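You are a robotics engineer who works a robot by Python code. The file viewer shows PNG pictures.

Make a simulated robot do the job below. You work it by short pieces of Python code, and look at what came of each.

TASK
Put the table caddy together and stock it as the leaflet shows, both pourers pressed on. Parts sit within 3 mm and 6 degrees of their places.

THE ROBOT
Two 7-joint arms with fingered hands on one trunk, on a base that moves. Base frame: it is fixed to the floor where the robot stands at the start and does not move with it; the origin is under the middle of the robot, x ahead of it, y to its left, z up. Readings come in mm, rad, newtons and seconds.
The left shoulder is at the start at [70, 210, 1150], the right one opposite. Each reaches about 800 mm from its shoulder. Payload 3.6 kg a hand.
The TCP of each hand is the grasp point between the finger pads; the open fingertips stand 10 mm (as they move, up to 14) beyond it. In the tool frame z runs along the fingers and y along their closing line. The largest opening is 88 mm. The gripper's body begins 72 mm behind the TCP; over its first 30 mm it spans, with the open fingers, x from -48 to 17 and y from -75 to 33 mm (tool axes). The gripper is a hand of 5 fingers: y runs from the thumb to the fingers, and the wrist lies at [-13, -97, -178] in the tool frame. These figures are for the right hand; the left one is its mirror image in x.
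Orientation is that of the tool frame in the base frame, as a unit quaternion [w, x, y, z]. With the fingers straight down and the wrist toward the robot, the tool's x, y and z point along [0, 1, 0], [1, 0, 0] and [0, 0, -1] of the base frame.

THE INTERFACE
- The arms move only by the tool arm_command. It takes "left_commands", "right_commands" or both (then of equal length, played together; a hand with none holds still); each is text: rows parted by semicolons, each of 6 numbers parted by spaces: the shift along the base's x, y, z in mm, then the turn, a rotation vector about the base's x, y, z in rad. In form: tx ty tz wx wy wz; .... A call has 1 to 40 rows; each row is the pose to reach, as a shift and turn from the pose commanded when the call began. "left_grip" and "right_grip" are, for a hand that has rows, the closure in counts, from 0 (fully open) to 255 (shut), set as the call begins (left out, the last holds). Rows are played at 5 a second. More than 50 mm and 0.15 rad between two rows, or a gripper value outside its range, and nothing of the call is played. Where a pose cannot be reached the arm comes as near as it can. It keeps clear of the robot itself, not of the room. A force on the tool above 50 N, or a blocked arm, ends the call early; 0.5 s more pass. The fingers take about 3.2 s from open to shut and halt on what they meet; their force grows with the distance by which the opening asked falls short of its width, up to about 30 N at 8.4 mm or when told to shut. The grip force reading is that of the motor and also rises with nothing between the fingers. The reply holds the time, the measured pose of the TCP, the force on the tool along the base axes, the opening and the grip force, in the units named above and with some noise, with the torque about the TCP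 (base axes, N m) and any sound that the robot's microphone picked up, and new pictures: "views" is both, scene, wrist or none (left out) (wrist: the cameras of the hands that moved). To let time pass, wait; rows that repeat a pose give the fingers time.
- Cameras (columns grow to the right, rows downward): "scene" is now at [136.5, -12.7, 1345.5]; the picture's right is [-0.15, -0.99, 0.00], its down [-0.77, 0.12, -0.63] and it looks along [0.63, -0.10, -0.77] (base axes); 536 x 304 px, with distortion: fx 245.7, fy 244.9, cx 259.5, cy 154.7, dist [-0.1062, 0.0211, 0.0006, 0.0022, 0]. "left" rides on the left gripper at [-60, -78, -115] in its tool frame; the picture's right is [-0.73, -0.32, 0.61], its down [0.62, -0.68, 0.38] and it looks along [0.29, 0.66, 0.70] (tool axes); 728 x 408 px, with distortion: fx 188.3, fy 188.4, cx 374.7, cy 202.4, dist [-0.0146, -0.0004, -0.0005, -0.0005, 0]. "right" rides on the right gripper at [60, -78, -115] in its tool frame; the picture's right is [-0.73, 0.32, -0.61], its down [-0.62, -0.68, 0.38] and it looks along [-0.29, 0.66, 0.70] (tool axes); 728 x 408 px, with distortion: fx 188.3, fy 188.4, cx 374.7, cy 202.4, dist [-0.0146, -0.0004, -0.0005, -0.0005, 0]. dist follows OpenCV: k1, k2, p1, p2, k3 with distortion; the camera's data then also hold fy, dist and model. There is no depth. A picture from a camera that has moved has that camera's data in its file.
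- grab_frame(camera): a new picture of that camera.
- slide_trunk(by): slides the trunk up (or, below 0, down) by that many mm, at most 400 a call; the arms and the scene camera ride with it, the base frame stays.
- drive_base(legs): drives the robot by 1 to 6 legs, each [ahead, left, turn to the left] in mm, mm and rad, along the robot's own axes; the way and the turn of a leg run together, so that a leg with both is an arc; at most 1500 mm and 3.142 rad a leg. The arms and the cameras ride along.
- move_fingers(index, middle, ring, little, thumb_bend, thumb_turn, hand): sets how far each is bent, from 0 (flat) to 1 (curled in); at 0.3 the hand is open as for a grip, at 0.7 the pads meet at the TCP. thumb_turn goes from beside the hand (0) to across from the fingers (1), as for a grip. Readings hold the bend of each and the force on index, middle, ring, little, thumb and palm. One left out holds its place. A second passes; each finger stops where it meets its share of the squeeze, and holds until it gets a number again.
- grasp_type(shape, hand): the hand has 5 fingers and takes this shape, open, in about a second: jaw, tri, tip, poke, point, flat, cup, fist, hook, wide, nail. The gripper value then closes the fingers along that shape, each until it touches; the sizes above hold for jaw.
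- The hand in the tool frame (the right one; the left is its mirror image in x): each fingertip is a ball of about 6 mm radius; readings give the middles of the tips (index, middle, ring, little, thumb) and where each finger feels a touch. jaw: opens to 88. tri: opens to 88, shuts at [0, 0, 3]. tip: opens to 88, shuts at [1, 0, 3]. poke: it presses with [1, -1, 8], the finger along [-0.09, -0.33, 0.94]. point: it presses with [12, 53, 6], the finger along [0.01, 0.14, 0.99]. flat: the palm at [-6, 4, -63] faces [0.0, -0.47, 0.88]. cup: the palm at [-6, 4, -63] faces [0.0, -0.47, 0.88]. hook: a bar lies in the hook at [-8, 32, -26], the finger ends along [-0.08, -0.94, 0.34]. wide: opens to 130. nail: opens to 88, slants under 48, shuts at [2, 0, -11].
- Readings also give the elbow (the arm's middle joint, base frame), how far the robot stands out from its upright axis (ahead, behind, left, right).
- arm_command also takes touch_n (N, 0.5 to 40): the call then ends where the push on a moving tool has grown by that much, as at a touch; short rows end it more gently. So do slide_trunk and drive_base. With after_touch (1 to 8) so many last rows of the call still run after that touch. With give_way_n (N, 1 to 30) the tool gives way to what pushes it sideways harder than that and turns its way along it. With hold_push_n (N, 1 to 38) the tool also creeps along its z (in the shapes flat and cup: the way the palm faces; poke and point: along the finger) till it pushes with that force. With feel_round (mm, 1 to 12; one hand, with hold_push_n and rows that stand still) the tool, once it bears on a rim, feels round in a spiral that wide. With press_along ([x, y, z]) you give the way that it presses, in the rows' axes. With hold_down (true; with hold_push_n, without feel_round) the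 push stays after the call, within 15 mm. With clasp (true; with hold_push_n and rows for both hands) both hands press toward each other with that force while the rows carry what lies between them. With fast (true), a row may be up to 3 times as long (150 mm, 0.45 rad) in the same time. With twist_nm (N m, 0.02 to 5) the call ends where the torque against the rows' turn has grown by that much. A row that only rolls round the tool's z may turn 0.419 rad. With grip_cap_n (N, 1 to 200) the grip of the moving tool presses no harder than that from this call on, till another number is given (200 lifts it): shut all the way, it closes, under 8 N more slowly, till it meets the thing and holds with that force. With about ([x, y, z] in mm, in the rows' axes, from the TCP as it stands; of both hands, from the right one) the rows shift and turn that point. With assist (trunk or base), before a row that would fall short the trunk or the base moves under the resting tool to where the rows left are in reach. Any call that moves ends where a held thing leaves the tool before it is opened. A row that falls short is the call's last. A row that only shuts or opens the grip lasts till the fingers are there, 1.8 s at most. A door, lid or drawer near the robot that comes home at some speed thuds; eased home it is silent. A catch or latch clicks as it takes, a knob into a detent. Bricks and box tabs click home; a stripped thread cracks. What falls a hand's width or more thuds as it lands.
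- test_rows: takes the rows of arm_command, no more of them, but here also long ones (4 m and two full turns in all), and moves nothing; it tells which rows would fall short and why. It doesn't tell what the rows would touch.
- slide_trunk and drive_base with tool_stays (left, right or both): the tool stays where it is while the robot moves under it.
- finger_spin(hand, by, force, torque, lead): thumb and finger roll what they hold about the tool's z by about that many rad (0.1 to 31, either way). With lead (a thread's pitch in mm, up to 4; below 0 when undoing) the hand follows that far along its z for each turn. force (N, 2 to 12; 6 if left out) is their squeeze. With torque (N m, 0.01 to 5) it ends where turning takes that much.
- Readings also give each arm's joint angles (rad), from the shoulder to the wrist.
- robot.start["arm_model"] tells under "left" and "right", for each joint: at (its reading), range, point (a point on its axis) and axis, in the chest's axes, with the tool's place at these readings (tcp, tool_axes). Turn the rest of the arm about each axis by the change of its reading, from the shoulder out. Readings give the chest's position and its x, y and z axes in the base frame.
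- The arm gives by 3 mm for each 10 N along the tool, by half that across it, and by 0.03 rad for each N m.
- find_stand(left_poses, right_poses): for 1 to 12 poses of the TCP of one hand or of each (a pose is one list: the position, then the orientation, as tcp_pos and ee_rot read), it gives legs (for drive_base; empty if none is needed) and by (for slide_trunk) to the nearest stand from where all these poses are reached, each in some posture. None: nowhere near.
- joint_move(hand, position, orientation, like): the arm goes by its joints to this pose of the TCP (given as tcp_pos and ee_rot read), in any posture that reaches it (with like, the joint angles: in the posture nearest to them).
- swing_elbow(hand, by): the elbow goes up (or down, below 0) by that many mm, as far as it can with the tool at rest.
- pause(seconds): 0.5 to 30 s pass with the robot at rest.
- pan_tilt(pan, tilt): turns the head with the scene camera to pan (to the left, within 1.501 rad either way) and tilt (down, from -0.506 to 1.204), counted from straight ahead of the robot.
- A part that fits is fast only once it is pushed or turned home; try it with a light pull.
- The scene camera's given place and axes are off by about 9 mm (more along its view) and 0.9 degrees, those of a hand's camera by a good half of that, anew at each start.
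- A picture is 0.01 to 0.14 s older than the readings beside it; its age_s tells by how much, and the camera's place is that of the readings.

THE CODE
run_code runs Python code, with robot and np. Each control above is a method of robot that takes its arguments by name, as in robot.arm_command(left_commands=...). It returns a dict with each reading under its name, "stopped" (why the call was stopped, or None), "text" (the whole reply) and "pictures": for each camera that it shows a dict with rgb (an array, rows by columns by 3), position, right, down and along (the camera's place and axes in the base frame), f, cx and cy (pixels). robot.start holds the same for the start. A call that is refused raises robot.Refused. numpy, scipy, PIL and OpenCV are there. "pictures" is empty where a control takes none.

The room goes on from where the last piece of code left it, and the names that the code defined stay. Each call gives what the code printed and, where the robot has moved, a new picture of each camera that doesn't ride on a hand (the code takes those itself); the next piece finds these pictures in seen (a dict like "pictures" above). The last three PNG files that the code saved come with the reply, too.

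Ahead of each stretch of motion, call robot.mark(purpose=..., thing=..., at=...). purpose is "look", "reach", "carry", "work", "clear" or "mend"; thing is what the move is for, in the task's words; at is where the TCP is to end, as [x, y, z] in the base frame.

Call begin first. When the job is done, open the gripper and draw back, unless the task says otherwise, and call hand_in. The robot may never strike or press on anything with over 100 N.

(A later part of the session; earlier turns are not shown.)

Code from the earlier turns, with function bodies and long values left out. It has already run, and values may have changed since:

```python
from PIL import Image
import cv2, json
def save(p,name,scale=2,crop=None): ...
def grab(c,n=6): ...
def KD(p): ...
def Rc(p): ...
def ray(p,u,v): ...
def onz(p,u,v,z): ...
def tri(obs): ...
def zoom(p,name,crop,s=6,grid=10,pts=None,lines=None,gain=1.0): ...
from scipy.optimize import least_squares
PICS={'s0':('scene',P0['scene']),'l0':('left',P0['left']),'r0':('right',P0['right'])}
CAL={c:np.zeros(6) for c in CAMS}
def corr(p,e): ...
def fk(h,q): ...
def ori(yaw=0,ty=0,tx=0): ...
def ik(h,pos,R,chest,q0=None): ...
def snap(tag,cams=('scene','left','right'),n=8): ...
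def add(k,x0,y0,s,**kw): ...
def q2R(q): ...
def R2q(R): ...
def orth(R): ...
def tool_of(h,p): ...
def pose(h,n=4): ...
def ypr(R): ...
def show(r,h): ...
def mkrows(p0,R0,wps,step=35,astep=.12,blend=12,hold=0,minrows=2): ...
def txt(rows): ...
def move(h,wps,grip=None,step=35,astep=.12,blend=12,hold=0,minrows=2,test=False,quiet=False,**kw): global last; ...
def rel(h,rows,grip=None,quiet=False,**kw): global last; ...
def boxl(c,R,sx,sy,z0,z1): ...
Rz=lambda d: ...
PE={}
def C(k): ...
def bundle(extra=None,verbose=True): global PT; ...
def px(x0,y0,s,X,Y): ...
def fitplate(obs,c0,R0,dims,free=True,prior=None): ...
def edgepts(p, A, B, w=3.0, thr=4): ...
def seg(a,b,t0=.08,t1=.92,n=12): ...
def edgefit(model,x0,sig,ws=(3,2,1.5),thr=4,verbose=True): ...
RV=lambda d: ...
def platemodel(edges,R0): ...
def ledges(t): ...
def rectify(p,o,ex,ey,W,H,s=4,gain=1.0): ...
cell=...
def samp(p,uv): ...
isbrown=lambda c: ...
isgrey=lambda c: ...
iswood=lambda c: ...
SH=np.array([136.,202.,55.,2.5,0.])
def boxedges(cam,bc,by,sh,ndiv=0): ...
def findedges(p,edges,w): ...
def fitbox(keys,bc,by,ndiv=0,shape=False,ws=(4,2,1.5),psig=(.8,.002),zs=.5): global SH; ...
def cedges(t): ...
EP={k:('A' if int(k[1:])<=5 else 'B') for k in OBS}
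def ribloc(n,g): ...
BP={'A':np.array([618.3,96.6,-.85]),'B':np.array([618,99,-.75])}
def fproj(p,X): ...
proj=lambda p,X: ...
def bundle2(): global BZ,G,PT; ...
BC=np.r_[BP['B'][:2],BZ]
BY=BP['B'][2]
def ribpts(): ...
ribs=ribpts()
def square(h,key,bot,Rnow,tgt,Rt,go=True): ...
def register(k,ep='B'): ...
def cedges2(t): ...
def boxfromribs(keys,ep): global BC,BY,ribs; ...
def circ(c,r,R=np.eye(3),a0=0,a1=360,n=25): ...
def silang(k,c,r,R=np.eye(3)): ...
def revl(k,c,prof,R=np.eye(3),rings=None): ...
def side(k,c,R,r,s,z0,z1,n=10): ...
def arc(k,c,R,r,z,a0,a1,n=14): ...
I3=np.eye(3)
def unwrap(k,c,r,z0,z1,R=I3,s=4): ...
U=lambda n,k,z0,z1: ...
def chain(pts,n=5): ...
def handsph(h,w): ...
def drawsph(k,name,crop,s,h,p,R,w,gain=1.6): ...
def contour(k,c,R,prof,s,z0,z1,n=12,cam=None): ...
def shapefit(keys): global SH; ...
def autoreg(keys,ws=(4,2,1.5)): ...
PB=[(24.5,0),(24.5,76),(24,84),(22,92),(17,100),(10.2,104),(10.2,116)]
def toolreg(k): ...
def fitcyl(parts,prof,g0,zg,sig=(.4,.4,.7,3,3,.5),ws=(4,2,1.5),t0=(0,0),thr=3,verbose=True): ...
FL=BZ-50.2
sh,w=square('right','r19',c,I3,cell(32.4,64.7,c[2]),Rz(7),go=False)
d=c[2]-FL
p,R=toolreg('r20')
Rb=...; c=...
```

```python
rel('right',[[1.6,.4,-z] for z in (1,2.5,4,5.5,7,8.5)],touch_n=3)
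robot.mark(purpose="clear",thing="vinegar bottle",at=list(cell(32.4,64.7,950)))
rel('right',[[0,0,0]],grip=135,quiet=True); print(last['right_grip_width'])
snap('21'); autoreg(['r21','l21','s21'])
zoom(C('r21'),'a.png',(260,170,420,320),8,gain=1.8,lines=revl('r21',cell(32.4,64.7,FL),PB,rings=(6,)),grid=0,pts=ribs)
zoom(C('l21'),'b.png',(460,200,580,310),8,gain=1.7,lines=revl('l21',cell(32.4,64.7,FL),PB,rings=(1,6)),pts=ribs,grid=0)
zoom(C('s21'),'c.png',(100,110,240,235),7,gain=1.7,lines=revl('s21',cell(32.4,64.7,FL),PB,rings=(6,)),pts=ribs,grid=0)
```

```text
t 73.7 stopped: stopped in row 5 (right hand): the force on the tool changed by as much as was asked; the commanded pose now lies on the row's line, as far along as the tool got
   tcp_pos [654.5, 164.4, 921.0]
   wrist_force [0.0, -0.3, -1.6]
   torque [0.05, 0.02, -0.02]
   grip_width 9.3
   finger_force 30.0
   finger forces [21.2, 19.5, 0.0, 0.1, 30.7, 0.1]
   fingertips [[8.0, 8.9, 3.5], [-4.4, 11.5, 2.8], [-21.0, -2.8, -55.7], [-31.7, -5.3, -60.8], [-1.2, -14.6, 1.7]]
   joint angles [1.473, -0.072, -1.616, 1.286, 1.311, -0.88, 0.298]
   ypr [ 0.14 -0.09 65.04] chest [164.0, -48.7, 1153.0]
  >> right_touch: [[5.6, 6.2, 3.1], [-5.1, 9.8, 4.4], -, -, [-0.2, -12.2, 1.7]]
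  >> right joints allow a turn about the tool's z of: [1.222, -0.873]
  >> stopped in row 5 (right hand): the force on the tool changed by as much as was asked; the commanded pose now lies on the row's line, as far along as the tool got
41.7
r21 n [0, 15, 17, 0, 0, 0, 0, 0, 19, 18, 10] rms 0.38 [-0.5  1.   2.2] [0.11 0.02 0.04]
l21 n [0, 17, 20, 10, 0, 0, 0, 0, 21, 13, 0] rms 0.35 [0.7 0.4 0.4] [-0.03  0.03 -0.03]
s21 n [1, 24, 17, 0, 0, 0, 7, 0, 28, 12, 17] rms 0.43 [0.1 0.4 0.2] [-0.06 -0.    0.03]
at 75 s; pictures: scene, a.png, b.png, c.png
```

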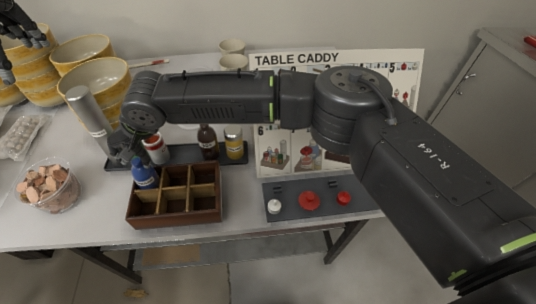

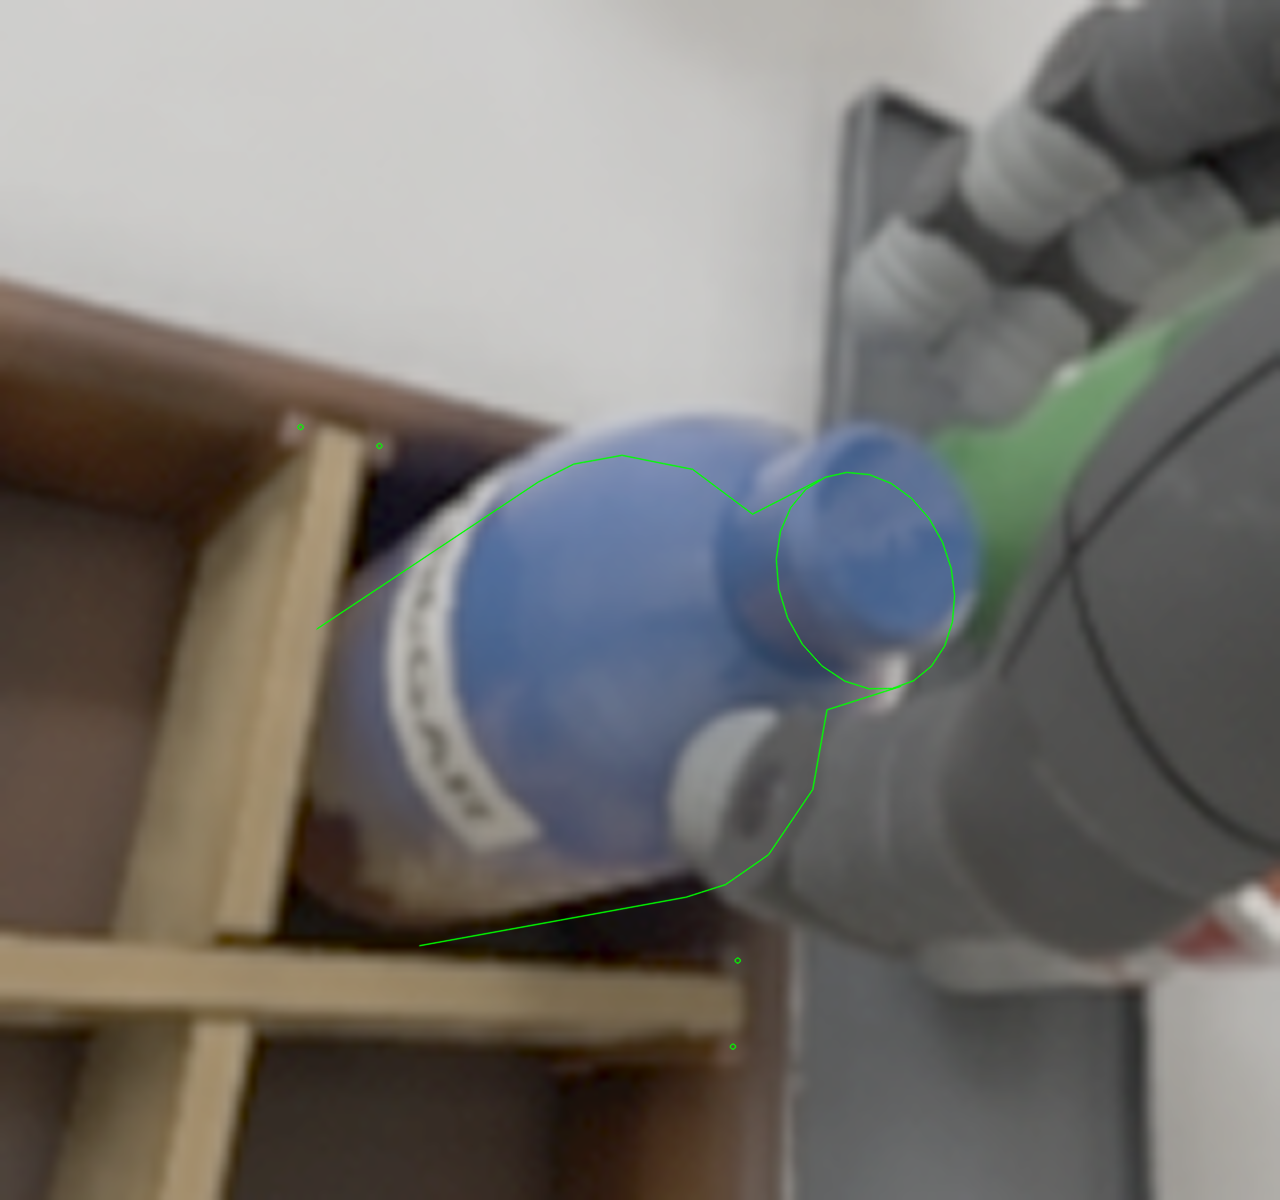

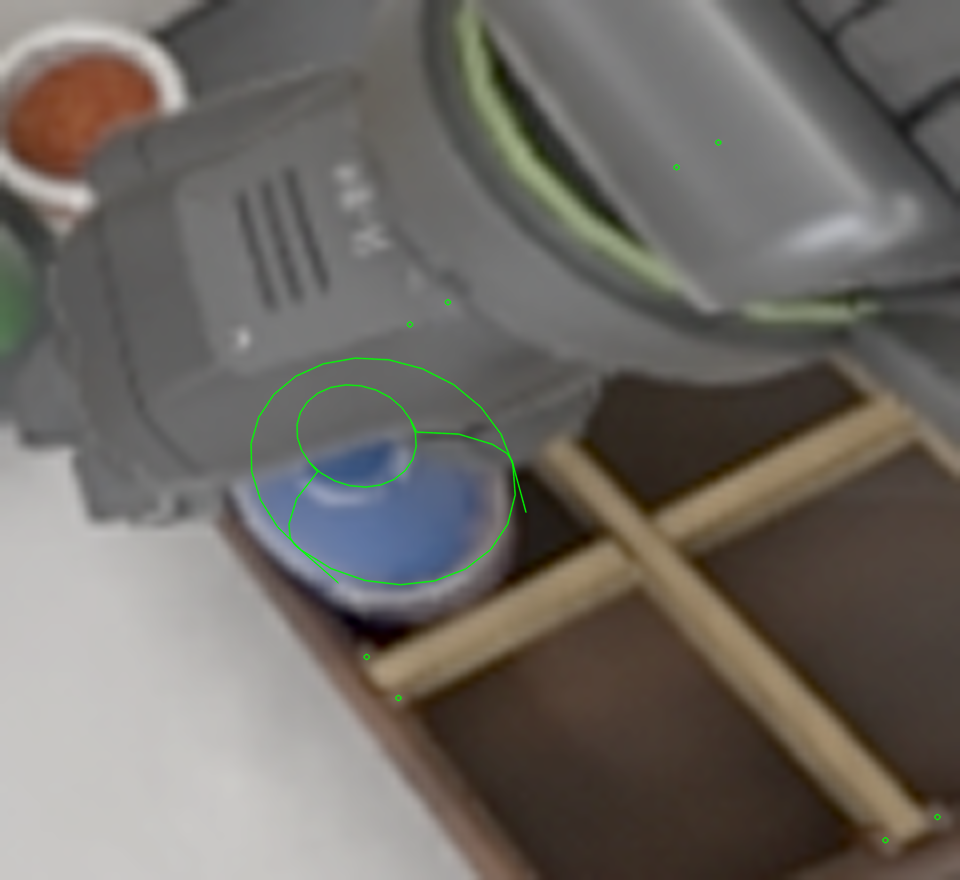

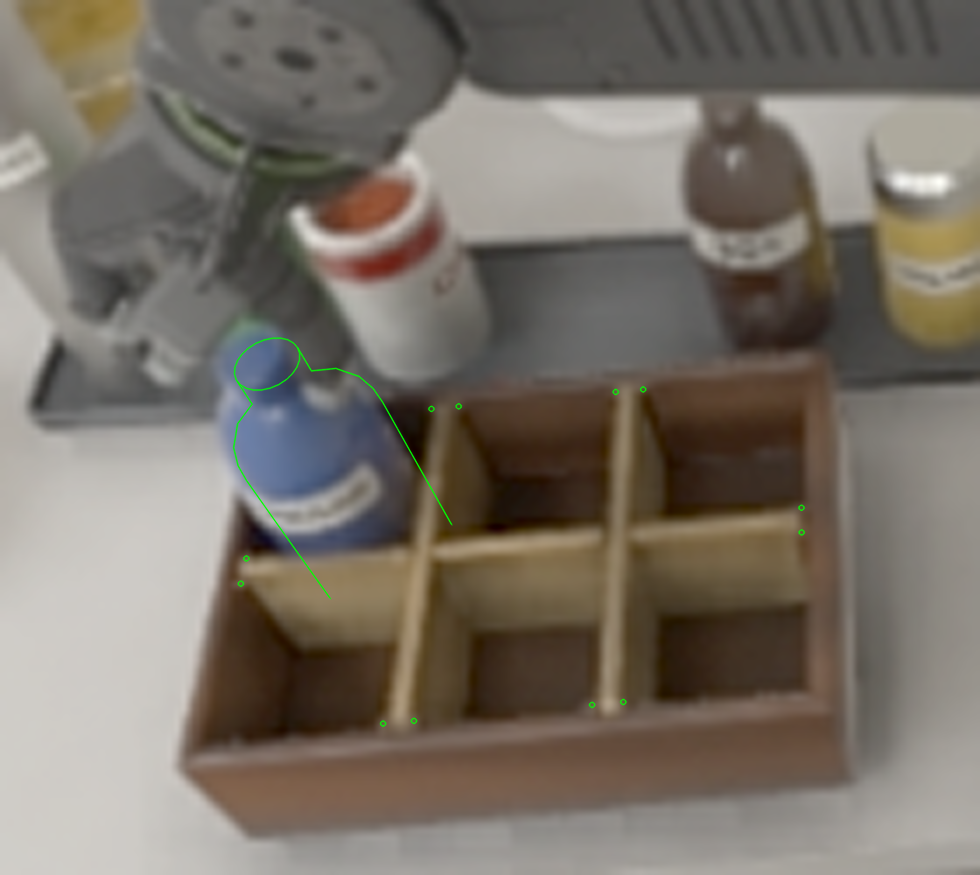

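```python
print(tri([(C('r21'),*px(260,170,8,884,532)),(C('s21'),*px(100,110,7,253,351))]))
c,Rb=fitcyl([('r21','side',45,75),('s21','side',45,75),('l21','arc',24.5,55,-60,0),('r21','arc',10,116,100,230)],PB,cell(32.4,68,FL+113),112,sig=(3,3,2,.01,.01,.5),ws=(3,2,1.5))
print('base',c,'cell',cell(32.4,64.7,FL),'tcp',toolreg('r21')[0])
zoom(C('r21'),'a.png',(260,170,420,320),6,gain=1.8,lines=revl('r21',c,PB,rings=(6,)),grid=0,pts=ribs)
Image.fromarray(np.vstack([unwrap(k,c,24.8,40,80,Rb) for k in('r21','s21')])).save('c.png')
```

```text
(array([643.4, 158.6, 935. ]), [[1.2, 1.2], [-0.4, 0.4]])
r21 n10 0.07/0.47 | r21 n10 -0.09/0.23 | s21 n10 -0.09/0.13 | s21 n9 0.00/0.47 | l21 n14 -0.20/0.29 | r21 n14 -0.03/0.13
x [651.21 163.74 919.36   0.     0.     1.16] 
sd [0.49 0.3  0.8  0.01 0.01 0.17]
base [651.21159711 163.73929466 807.36497835] cell [650.51237993 160.03146347 805.45545273] tcp [653.14134972 164.13668307 920.39445984]
at 75 s; pictures: a.png, c.png
```

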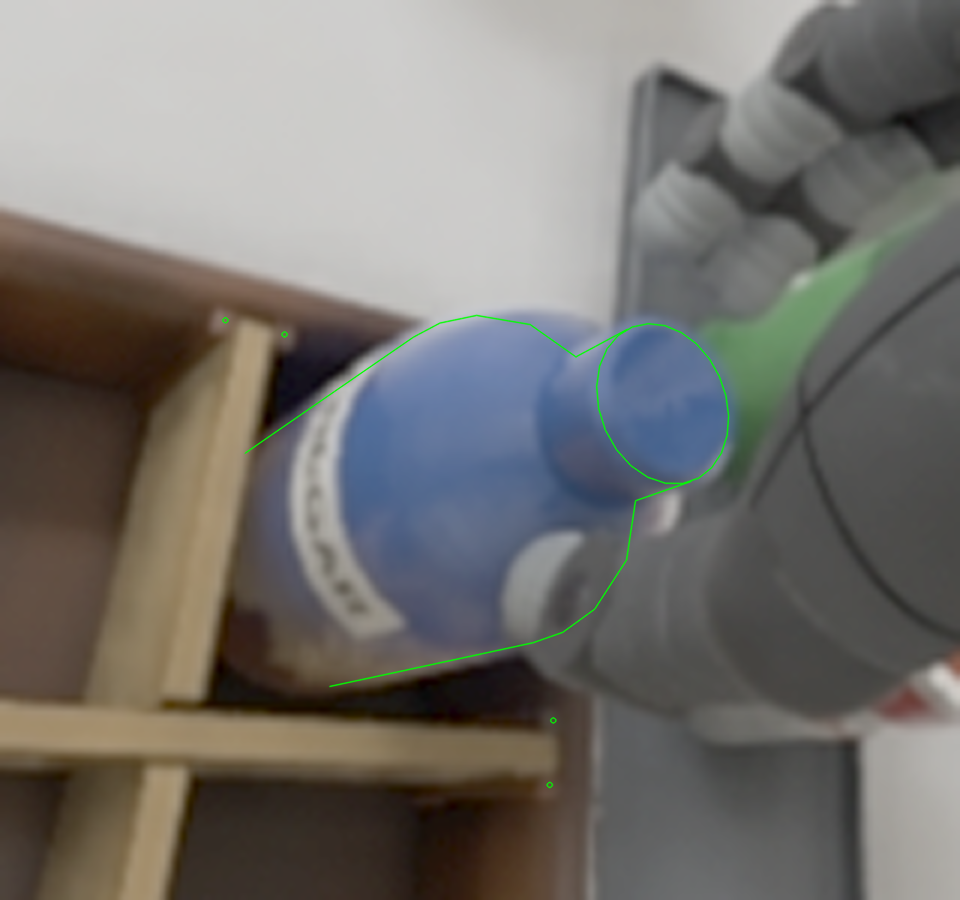

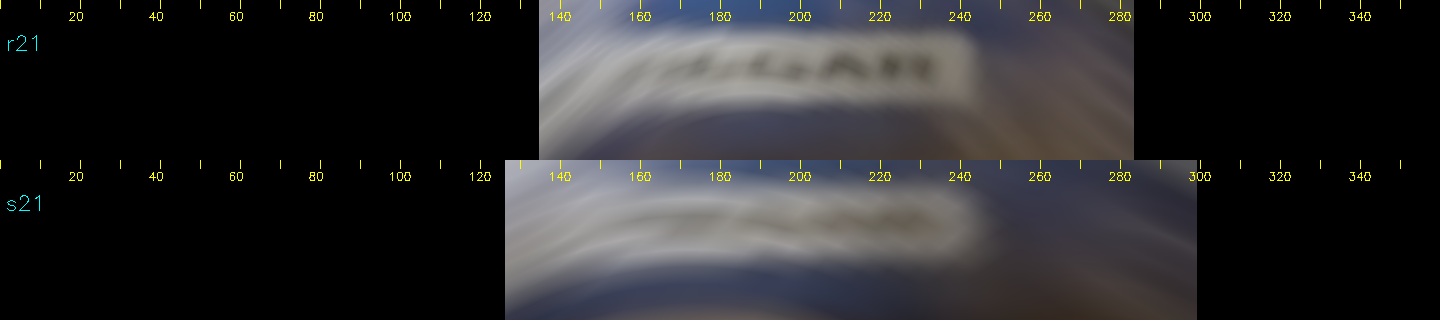

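```python
robot.mark(purpose="mend",thing="vinegar bottle",at=list(cell(32.4,64.7,920)))
p,R=toolreg('r21'); e=c-p
rel('right',[[e[0],e[1],-.8]]*2,grip=255,grip_cap_n=15,quiet=True)
if last['right_finger forces'][4]<10: rel('right',[[0,0,0]],grip=255,quiet=True)
show(last,'right'); snap('22',('right',))
t=cell(32.4,64.7,0)-c; w=np.radians(-1.2)*R[:,0]+[0,0,np.radians(-2)]
rel('right',[[0,0,2],[t[0]*.6,t[1]*.6,3.5,*(w*.6)],[t[0],t[1],3.5,*w]])
snap('23'); autoreg(['r23','l23','s23'])
PB=[(25,0),(25,76),(24.5,84),(22.5,93),(18,101),(11,106),(10.7,118)]
zoom(C('r23'),'a.png',(260,170,420,320),7,gain=1.8,lines=revl('r23',cell(32.4,64.7,FL),PB,rings=(0,6,)),grid=0,pts=ribs)
a=PICS['r22'][1]['rgb'][170:320,260:420];b=PICS['r23'][1]['rgb'][170:320,260:420]
Image.fromarray(cv2.resize((255*(np.dstack([a[...,1],b[...,1],b[...,1]])/255.)**.55).astype(np.uint8),None,fx=6,fy=6,interpolation=cv2.INTER_CUBIC)).save('b.png')
zoom(C('l23'),'c.png',(460,200,580,310),8,gain=1.7,lines=revl('l23',cell(32.4,64.7,FL),PB,rings=(0,1,6)),pts=ribs,grid=0)
```

```text
t 77.3 stopped: None
   tcp_pos [650.7, 163.4, 921.4]
   wrist_force [0.0, -0.4, 0.3]
   torque [0.01, 0.03, 0.01]
   grip_width 16.7
   finger_force 10.5
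   finger forces [3.9, 5.5, 0.1, 0.0, 9.4, 0.1]
   fingertips [[7.2, 10.5, 3.8], [-7.9, 12.8, 2.9], [-20.9, -5.7, -50.4], [-29.8, -6.2, -54.8], [-0.3, -16.0, 2.0]]
   joint angles [1.471, -0.066, -1.618, 1.299, 1.302, -0.878, 0.309]
   ypr [ 0.14 -0.09 65.04] chest [163.6, -48.9, 1153.0]
  >> right_mean force: [-0.23, 0.53, 0.22]
  >> right_touch: [[5.4, 7.9, 2.7], [-5.9, 9.1, 2.3], -, -, [-1.2, -11.8, 2.1]]
  >> right joints allow a turn about the tool's z of: [1.222, -0.873]
t 78.5 stopped: None
   tcp_pos [649.4, 160.1, 922.5]
   wrist_force [0.9, 0.3, -2.8]
   torque [0.0, 0.01, -0.01]
   grip_width 14.0
   finger_force 14.1
   finger forces [5.1, 6.6, 0.1, 0.0, 11.4, 0.0]
   fingertips [[7.2, 10.5, 3.8], [-8.3, 13.0, 3.4], [-20.5, -3.9, -54.6], [-30.8, -4.5, -59.2], [0.3, -14.3, 2.0]]
   joint angles [1.477, -0.042, -1.625, 1.351, 1.248, -0.867, 0.387]
   ypr [-0.07 -1.19 63.29] chest [163.9, -48.7, 1153.0]
  >> right_touch: [[5.4, 7.9, 3.5], [-7.4, 10.4, 2.8], -, -, [-1.1, -10.8, 1.5]]
  >> right joints allow a turn about the tool's z of: [1.222, -1.047]
r23 n [0, 15, 17, 0, 0, 0, 0, 0, 20, 14, 11] rms 0.4 [-0.9  1.5  1.6] [0.08 0.01 0.04]
l23 n [0, 19, 19, 7, 0, 0, 0, 0, 21, 12, 0] rms 0.31 [0.8 0.4 0.4] [-0.03  0.03 -0.02]
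s23 n [1, 24, 17, 0, 0, 0, 7, 0, 28, 11, 18] rms 0.43 [0.2 0.4 0.1] [-0.05  0.    0.03]
at 78 s; pictures: scene, a.png, b.png, c.png
```

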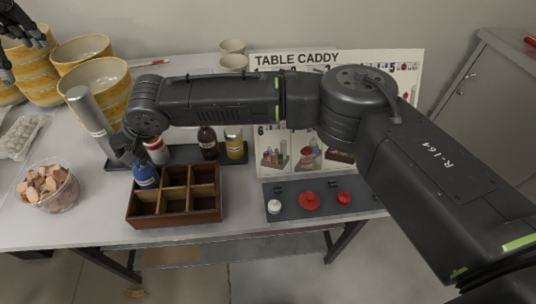

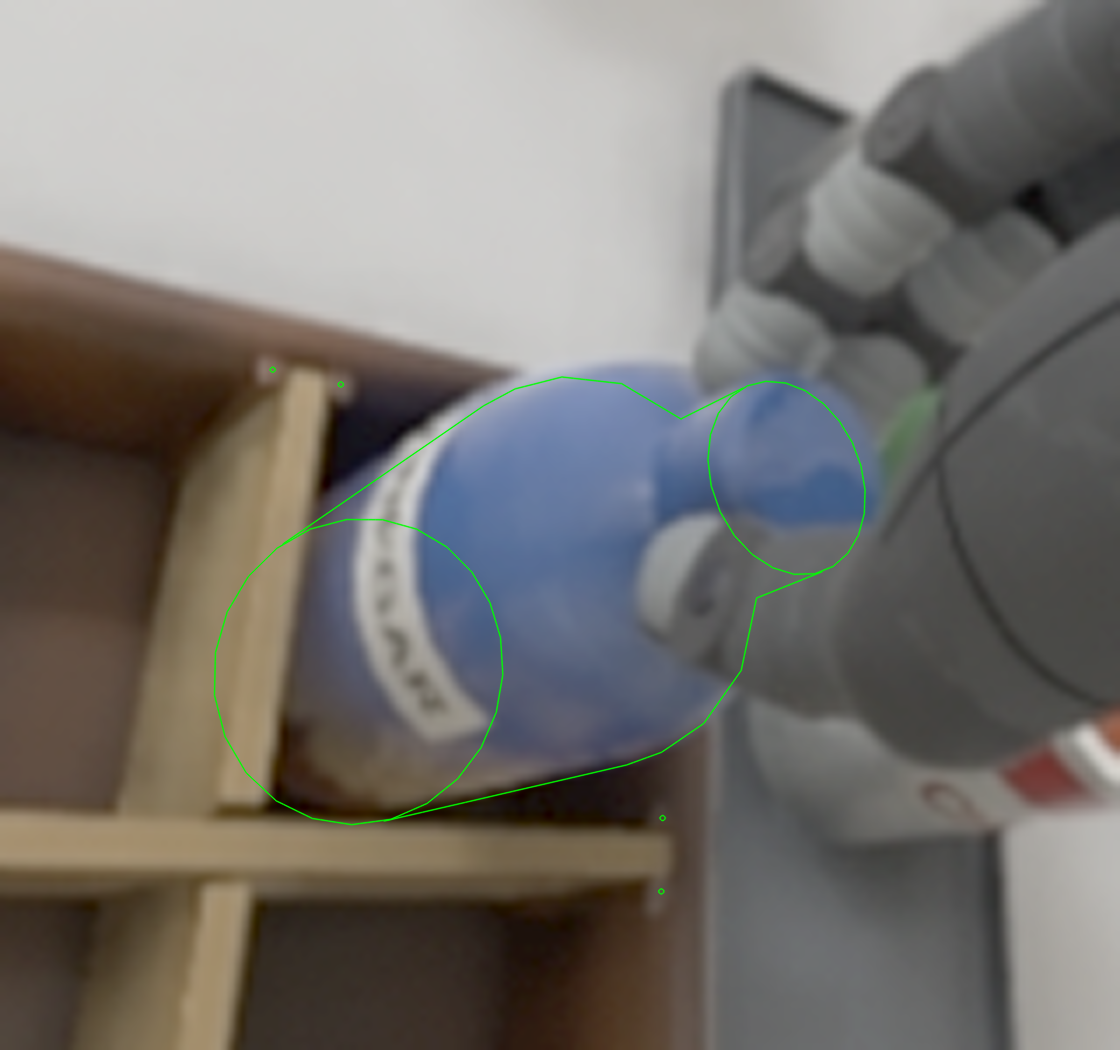

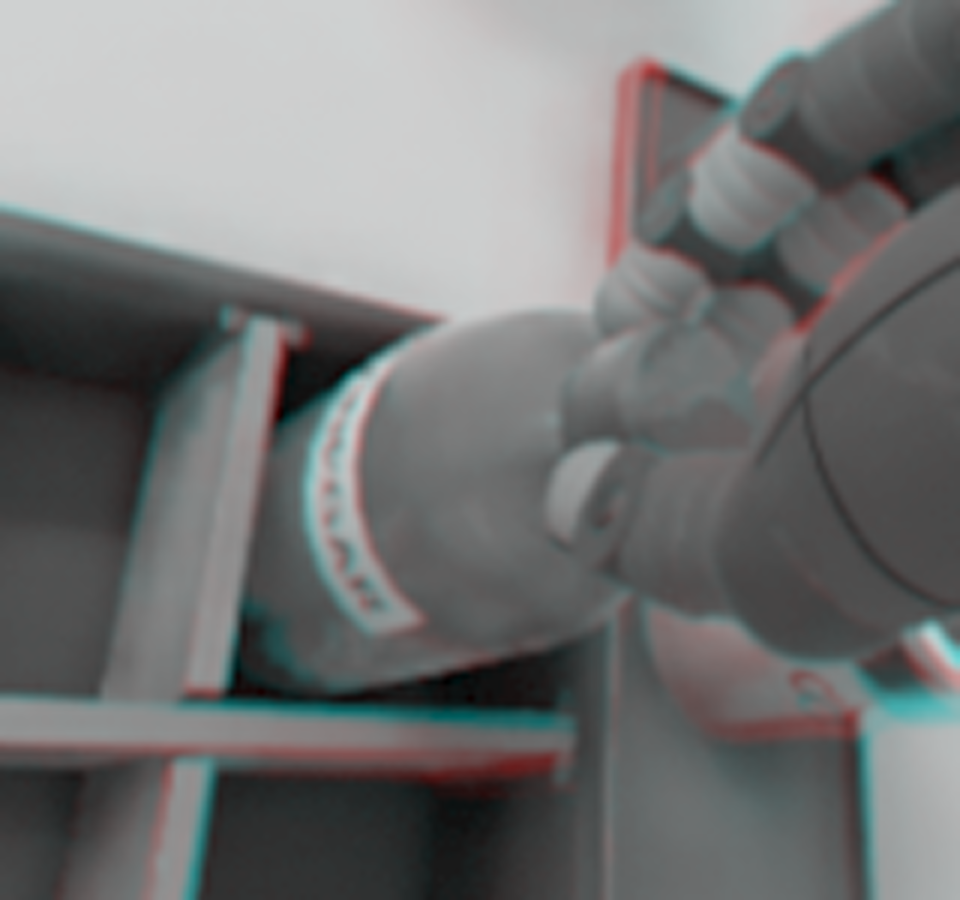

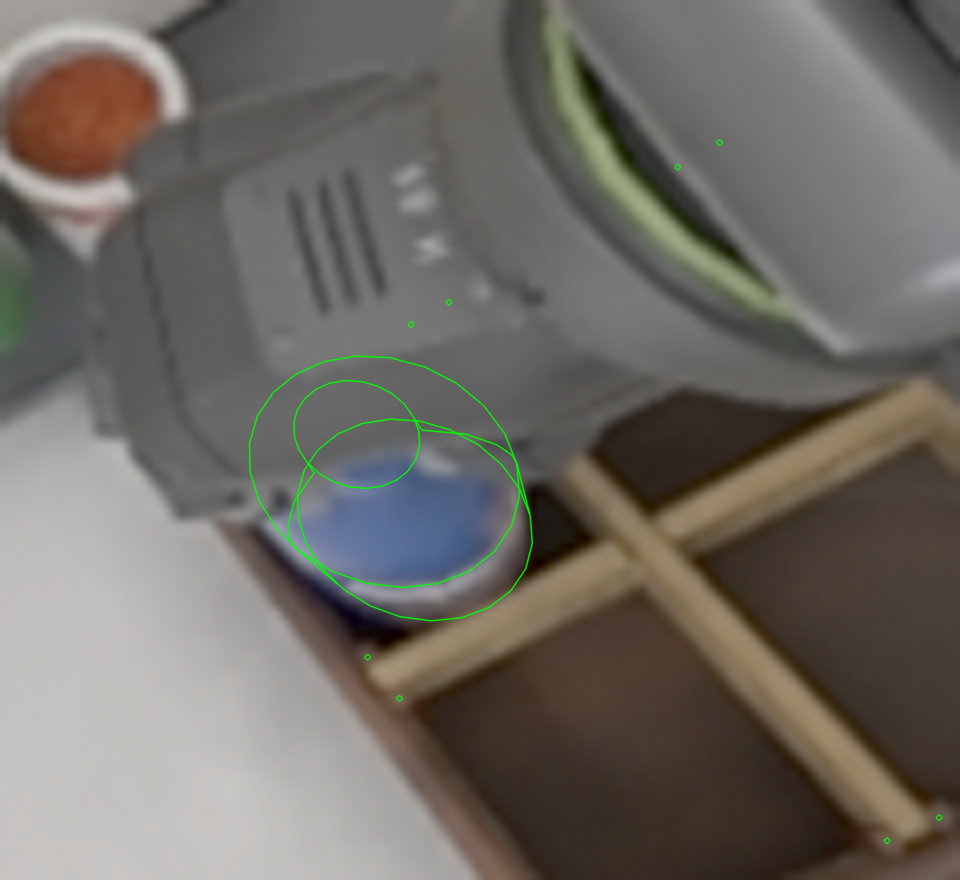

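```python
rel('right',[[0,-.6,-2],[0,-.6,-3.8],[0,-.6,-5]],quiet=True); print(last['right_wrist_force'],last['right_tcp_pos'])
robot.mark(purpose="clear",thing="vinegar bottle",at=list(cell(32.4,64.7,950)))
rel('right',[[0,0,0]],grip=135,quiet=True); print(last['right_grip_width'])
snap('24'); autoreg(['r24','l24','s24'])
c,Rb=fitcyl([('r24','side',45,75),('s24','side',45,75),('l24','arc',25,55,-60,0),('r24','arc',10.5,118,100,230)],PB,cell(32.4,64.7,FL+112),112,sig=(3,3,1,.01,.01,.5),ws=(3,2,1.5))
print('base',c,'cell',cell(32.4,64.7,FL),'tcp',toolreg('r24')[0]); POS={'blue':c}
zoom(C('r24'),'a.png',(260,170,420,320),6,gain=1.8,lines=revl('r24',cell(32.4,64.7,FL),PB,rings=(6,)),grid=0,pts=ribs)
Image.fromarray(np.vstack([unwrap(k,c,25,40,80,Rb) for k in('r24','s24')])).save('c.png')
```

```text
[-1.7, 0.5, 3.5] [648.0, 159.3, 921.6]
41.8
r24 n [0, 15, 17, 0, 0, 0, 0, 0, 20, 15, 12] rms 0.4 [0.2 1.1 1.9] [0.09 0.06 0.03]
l24 n [0, 19, 19, 6, 0, 0, 0, 0, 19, 13, 0] rms 0.37 [0.6 0.4 0.4] [-0.05  0.01 -0.04]
s24 n [1, 24, 17, 0, 0, 0, 7, 0, 25, 11, 18] rms 0.44 [0.1 0.4 0.1] [-0.06 -0.    0.03]
r24 n9 0.03/0.55 | r24 n10 -0.02/0.23 | s24 n10 -0.08/0.03 | s24 n10 0.04/0.53 | l24 n14 -0.03/0.15 | r24 n14 -0.03/0.37
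x [649.29 160.9  917.34  -0.    -0.     0.73] 
sd [0.42 0.25 0.62 0.01 0.01 0.14]
base [649.2925315  160.89533141 805.33768505] cell [650.51237993 160.03146347 805.45545273] tcp [649.83215819 159.69928095 917.86254368]
at 81 s; pictures: scene, a.png, c.png
```

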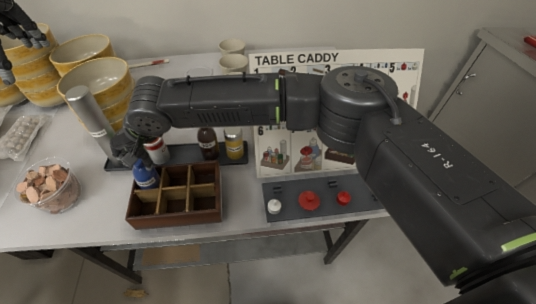

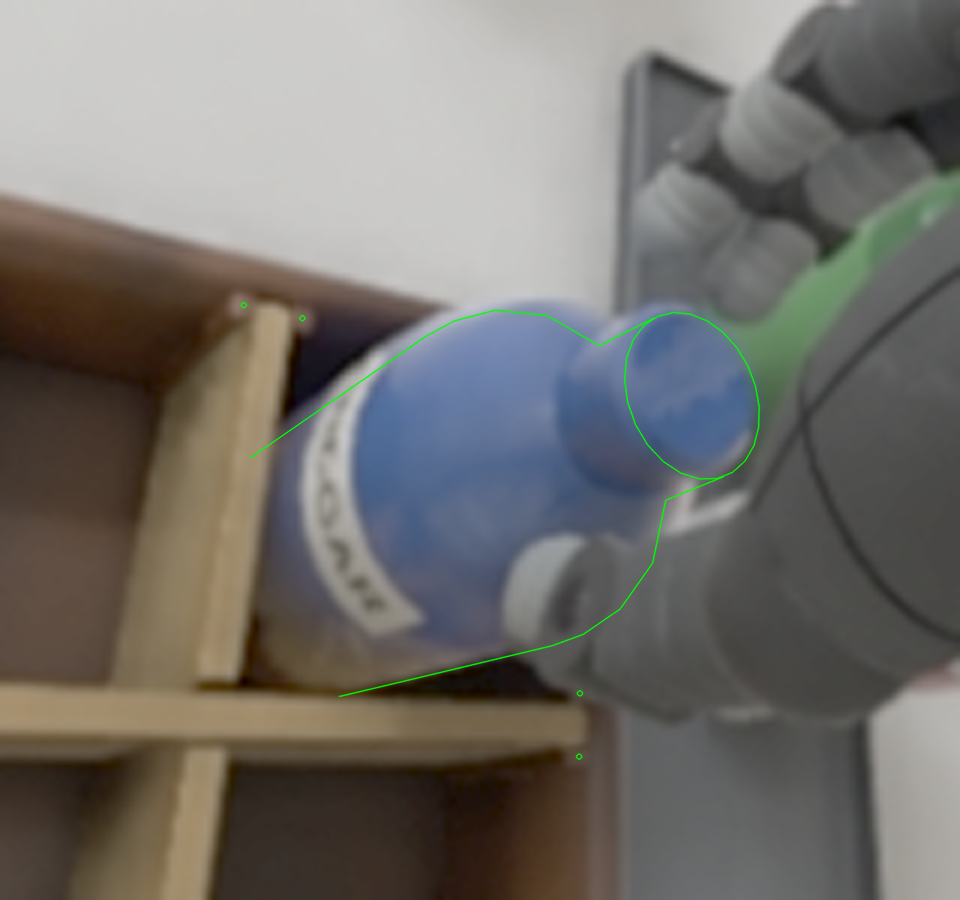

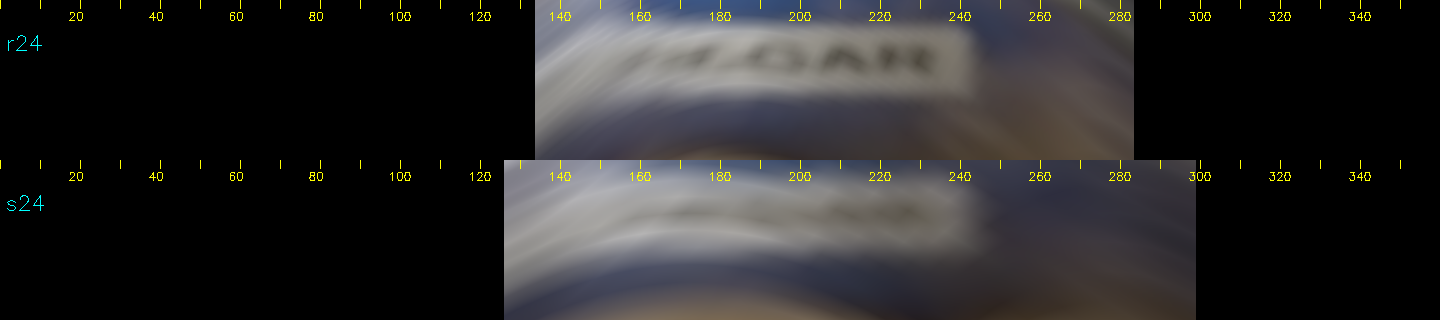

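```python
g=np.array([747.8,17.2,918.5])
robot.mark(purpose="reach",thing="soy bottle",at=list(g))
p,R=pose('right')
move('right',[((p[0],p[1],960),R),((g[0],g[1],960),ori(58)),(g,ori(58))],step=24,blend=9,quiet=True)
snap('25'); autoreg(['r25','l25','s25'])
zoom(C('r25'),'a.png',(130,100,500,408),4,gain=1.6,lines=revl('r25',(g[0],g[1],803.7),PB,rings=(0,6))+revl('r25',cell(32.4,64.7,FL),PB,rings=(6,)),pts=ribs,grid=0)
zoom(C('l25'),'b.png',(460,200,580,310),8,gain=1.7,lines=revl('l25',cell(32.4,64.7,FL),PB,rings=(1,6)),pts=ribs,grid=0)
print(toolreg('r25')[0],last['stopped'])
```

```text
r25 n [8, 0, 11, 2, 0, 0, 0, 0, 28, 20, 20] rms 0.48 [0.  1.6 0.3] [ 0.07 -0.06  0.06]
l25 n [3, 24, 24, 24, 0, 0, 0, 0, 27, 20, 19] rms 0.28 [0.8 0.6 0.6] [-0.    0.04 -0.01]
s25 n [1, 24, 17, 0, 0, 1, 7, 0, 25, 16, 18] rms 0.44 [0.2 0.4 0.1] [-0.06  0.01  0.04]
[748.51382869  15.08131    916.51887284] None
at 84 s; pictures: scene, a.png, b.png
```

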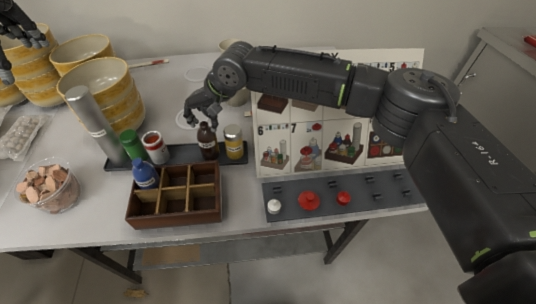

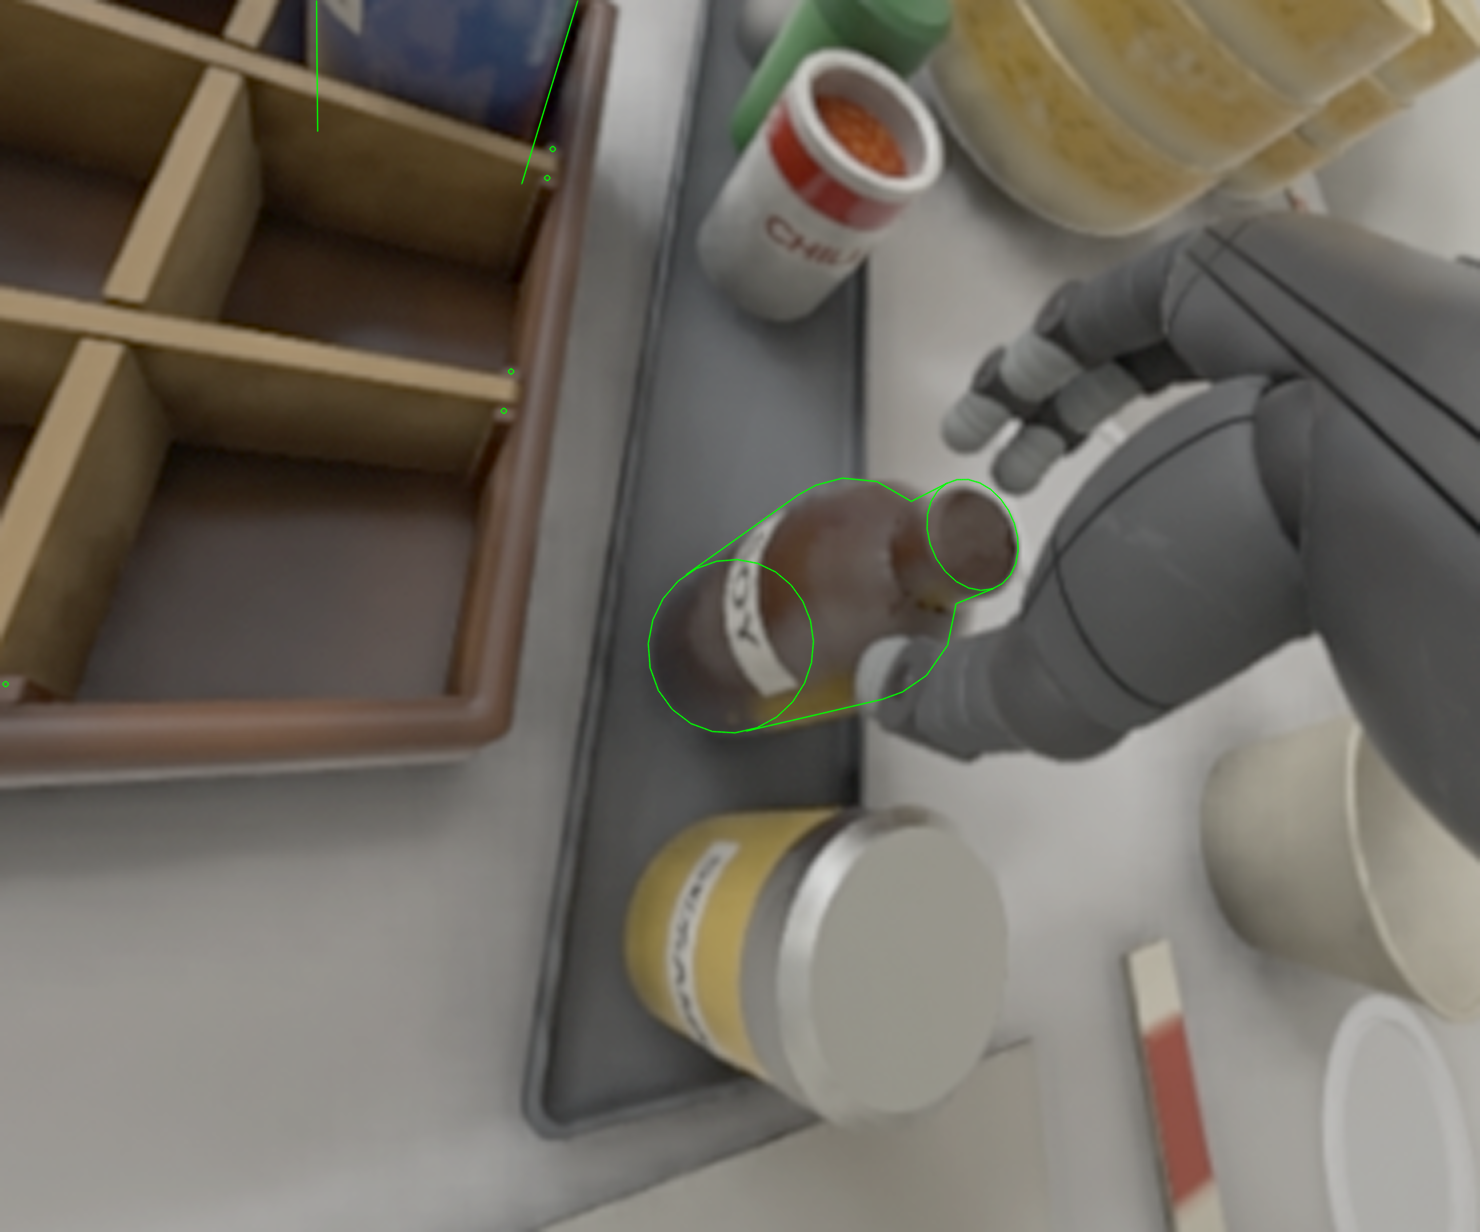

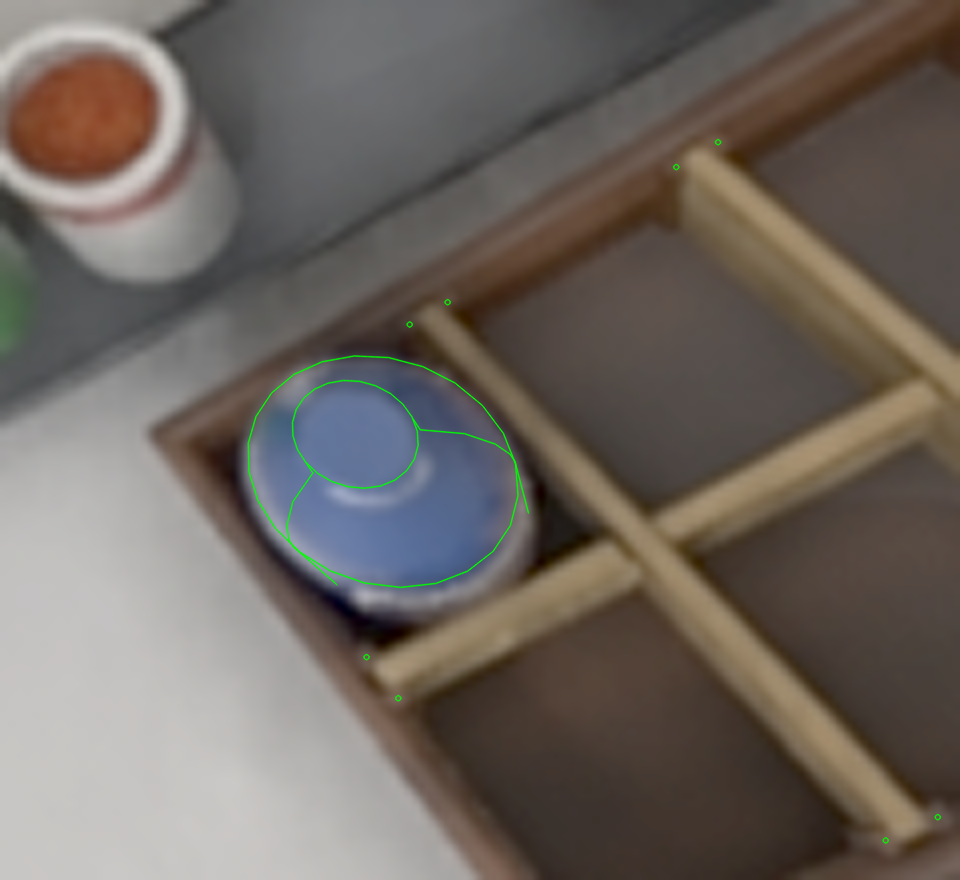

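```python
rel('right',[[-.7,2.0,.8]]*2,grip=255,grip_cap_n=16,quiet=True)
if last['right_finger forces'][4]<10: rel('right',[[0,0,0]],grip=255,quiet=True)
show(last,'right')
if last['right_finger forces'][4]>7:
    robot.mark(purpose="carry",thing="soy bottle",at=list(cell(32.4,0,919)))
    p,R=pose('right')
    move('right',[((p[0],p[1],992),R),(cell(32.4,0,992),ori(63,0,-1.2)),(cell(32.4,0,977),ori(63,0,-1.2))],step=20,blend=7)
    snap('26'); autoreg(['r26','l26','s26'])
    p,R=toolreg('r26')
    c,Rb=fitcyl([('r26','side',25,72),('r26','arc',24.6,.8,-65,65),('s26','side',25,72),('s26','arc',24.6,.8,-65,65),('l26','arc',24.6,.8,-40,40)],PB,p+R@[-.3,0,0],113.5,sig=(.4,.4,.7,2,2,.3),ws=(3,2,1.5),thr=2)
    print('base',c,'cell',cell(32.4,0,0),'tcp',p)
    zoom(C('r26'),'a.png',(250,190,420,330),7,gain=2.2,lines=revl('r26',c,PB,Rb,rings=(0,6)),grid=0,pts=ribs)
    zoom(C('l26'),'b.png',(480,190,600,300),8,gain=2,lines=revl('l26',c,PB,Rb,rings=(0,6)),pts=ribs,grid=0)
    Image.fromarray(np.vstack([unwrap(k,c,25,40,80,Rb) for k in('r26','s26','l26')])).save('c.png')
```

```text
t 86.1 stopped: None
   tcp_pos [748.7, 18.5, 918.4]
   wrist_force [-0.6, 0.6, -0.2]
   torque [0.02, 0.01, -0.02]
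   grip_width 14.1
   finger_force 10.8
   finger forces [4.4, 6.2, 0.0, 0.0, 9.6, 0.0]
   fingertips [[7.7, 8.6, 3.1], [-7.3, 12.4, 3.4], [-20.8, -6.5, -48.4], [-29.7, -7.3, -54.1], [0.7, -15.6, 1.5]]
   joint angles [1.445, 0.253, -1.559, 1.297, 1.429, -0.869, 0.049]
   ypr [ 0.17 -0.19 57.7 ] chest [163.5, -48.3, 1151.7]
  >> right_mean force: [-0.37, 0.63, 0.57]
  >> right_touch: [[4.9, 6.2, 2.7], [-6.1, 9.0, 3.1], -, -, [-0.2, -12.1, 2.1]]
  >> right joints allow a turn about the tool's z of: [1.92, -0.873]
t 89.2 stopped: None
   tcp_pos [649.9, 96.2, 978.8]
   wrist_force [0.2, -0.5, -2.3]
   torque [0.01, -0.02, 0.01]
   grip_width 12.1
   finger_force 16.3
   finger forces [5.3, 8.7, 0.0, 0.0, 13.0, 0.1]
   fingertips [[8.1, 8.4, 2.8], [-8.3, 12.6, 2.8], [-21.1, -4.2, -54.5], [-30.5, -5.1, -59.2], [0.0, -14.1, 2.3]]
   joint angles [1.59, 0.171, -1.566, 1.58, 1.358, -0.949, 0.382]
   ypr [-0.01 -0.95 63.04] chest [163.3, -48.4, 1148.1]
  >> right_touch: [[5.0, 6.0, 3.0], [-8.3, 10.9, 3.6], -, -, [-1.0, -11.1, 1.1]]
  >> right joints allow a turn about the tool's z of: [1.571, -1.222]
r26 n [0, 24, 15, 12, 0, 0, 0, 0, 28, 14, 18] rms 0.36 [-0.5  0.4  1.2] [0.21 0.01 0.05]
l26 n [3, 24, 24, 19, 0, 0, 0, 0, 27, 14, 14] rms 0.31 [0.8 0.6 0.6] [-0.    0.04 -0.01]
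s26 n [4, 24, 17, 0, 0, 0, 7, 0, 26, 9, 14] rms 0.45 [0.1 0.4 0.1] [-0.04 -0.02  0.01]
r26 n10 -0.38/0.83 | r26 n8 -0.19/0.54 | r26 n14 -0.16/0.33 | s26 n10 0.74/0.41 | s26 n9 -0.05/0.61 | s26 n14 0.06/0.24 | l26 n14 -0.13/0.20
x [651.79  95.35 978.06  -0.52   0.44  -0.3 ] 
sd [0.72 0.34 0.52 0.22 0.38 0.16]
base [650.91598491  94.32046968 864.56548831] cell [649.14959509  95.34581733   0.        ] tcp [650.69613189  95.46564281 978.01057139]
at 89 s; pictures: scene, a.png, b.png, c.png
```

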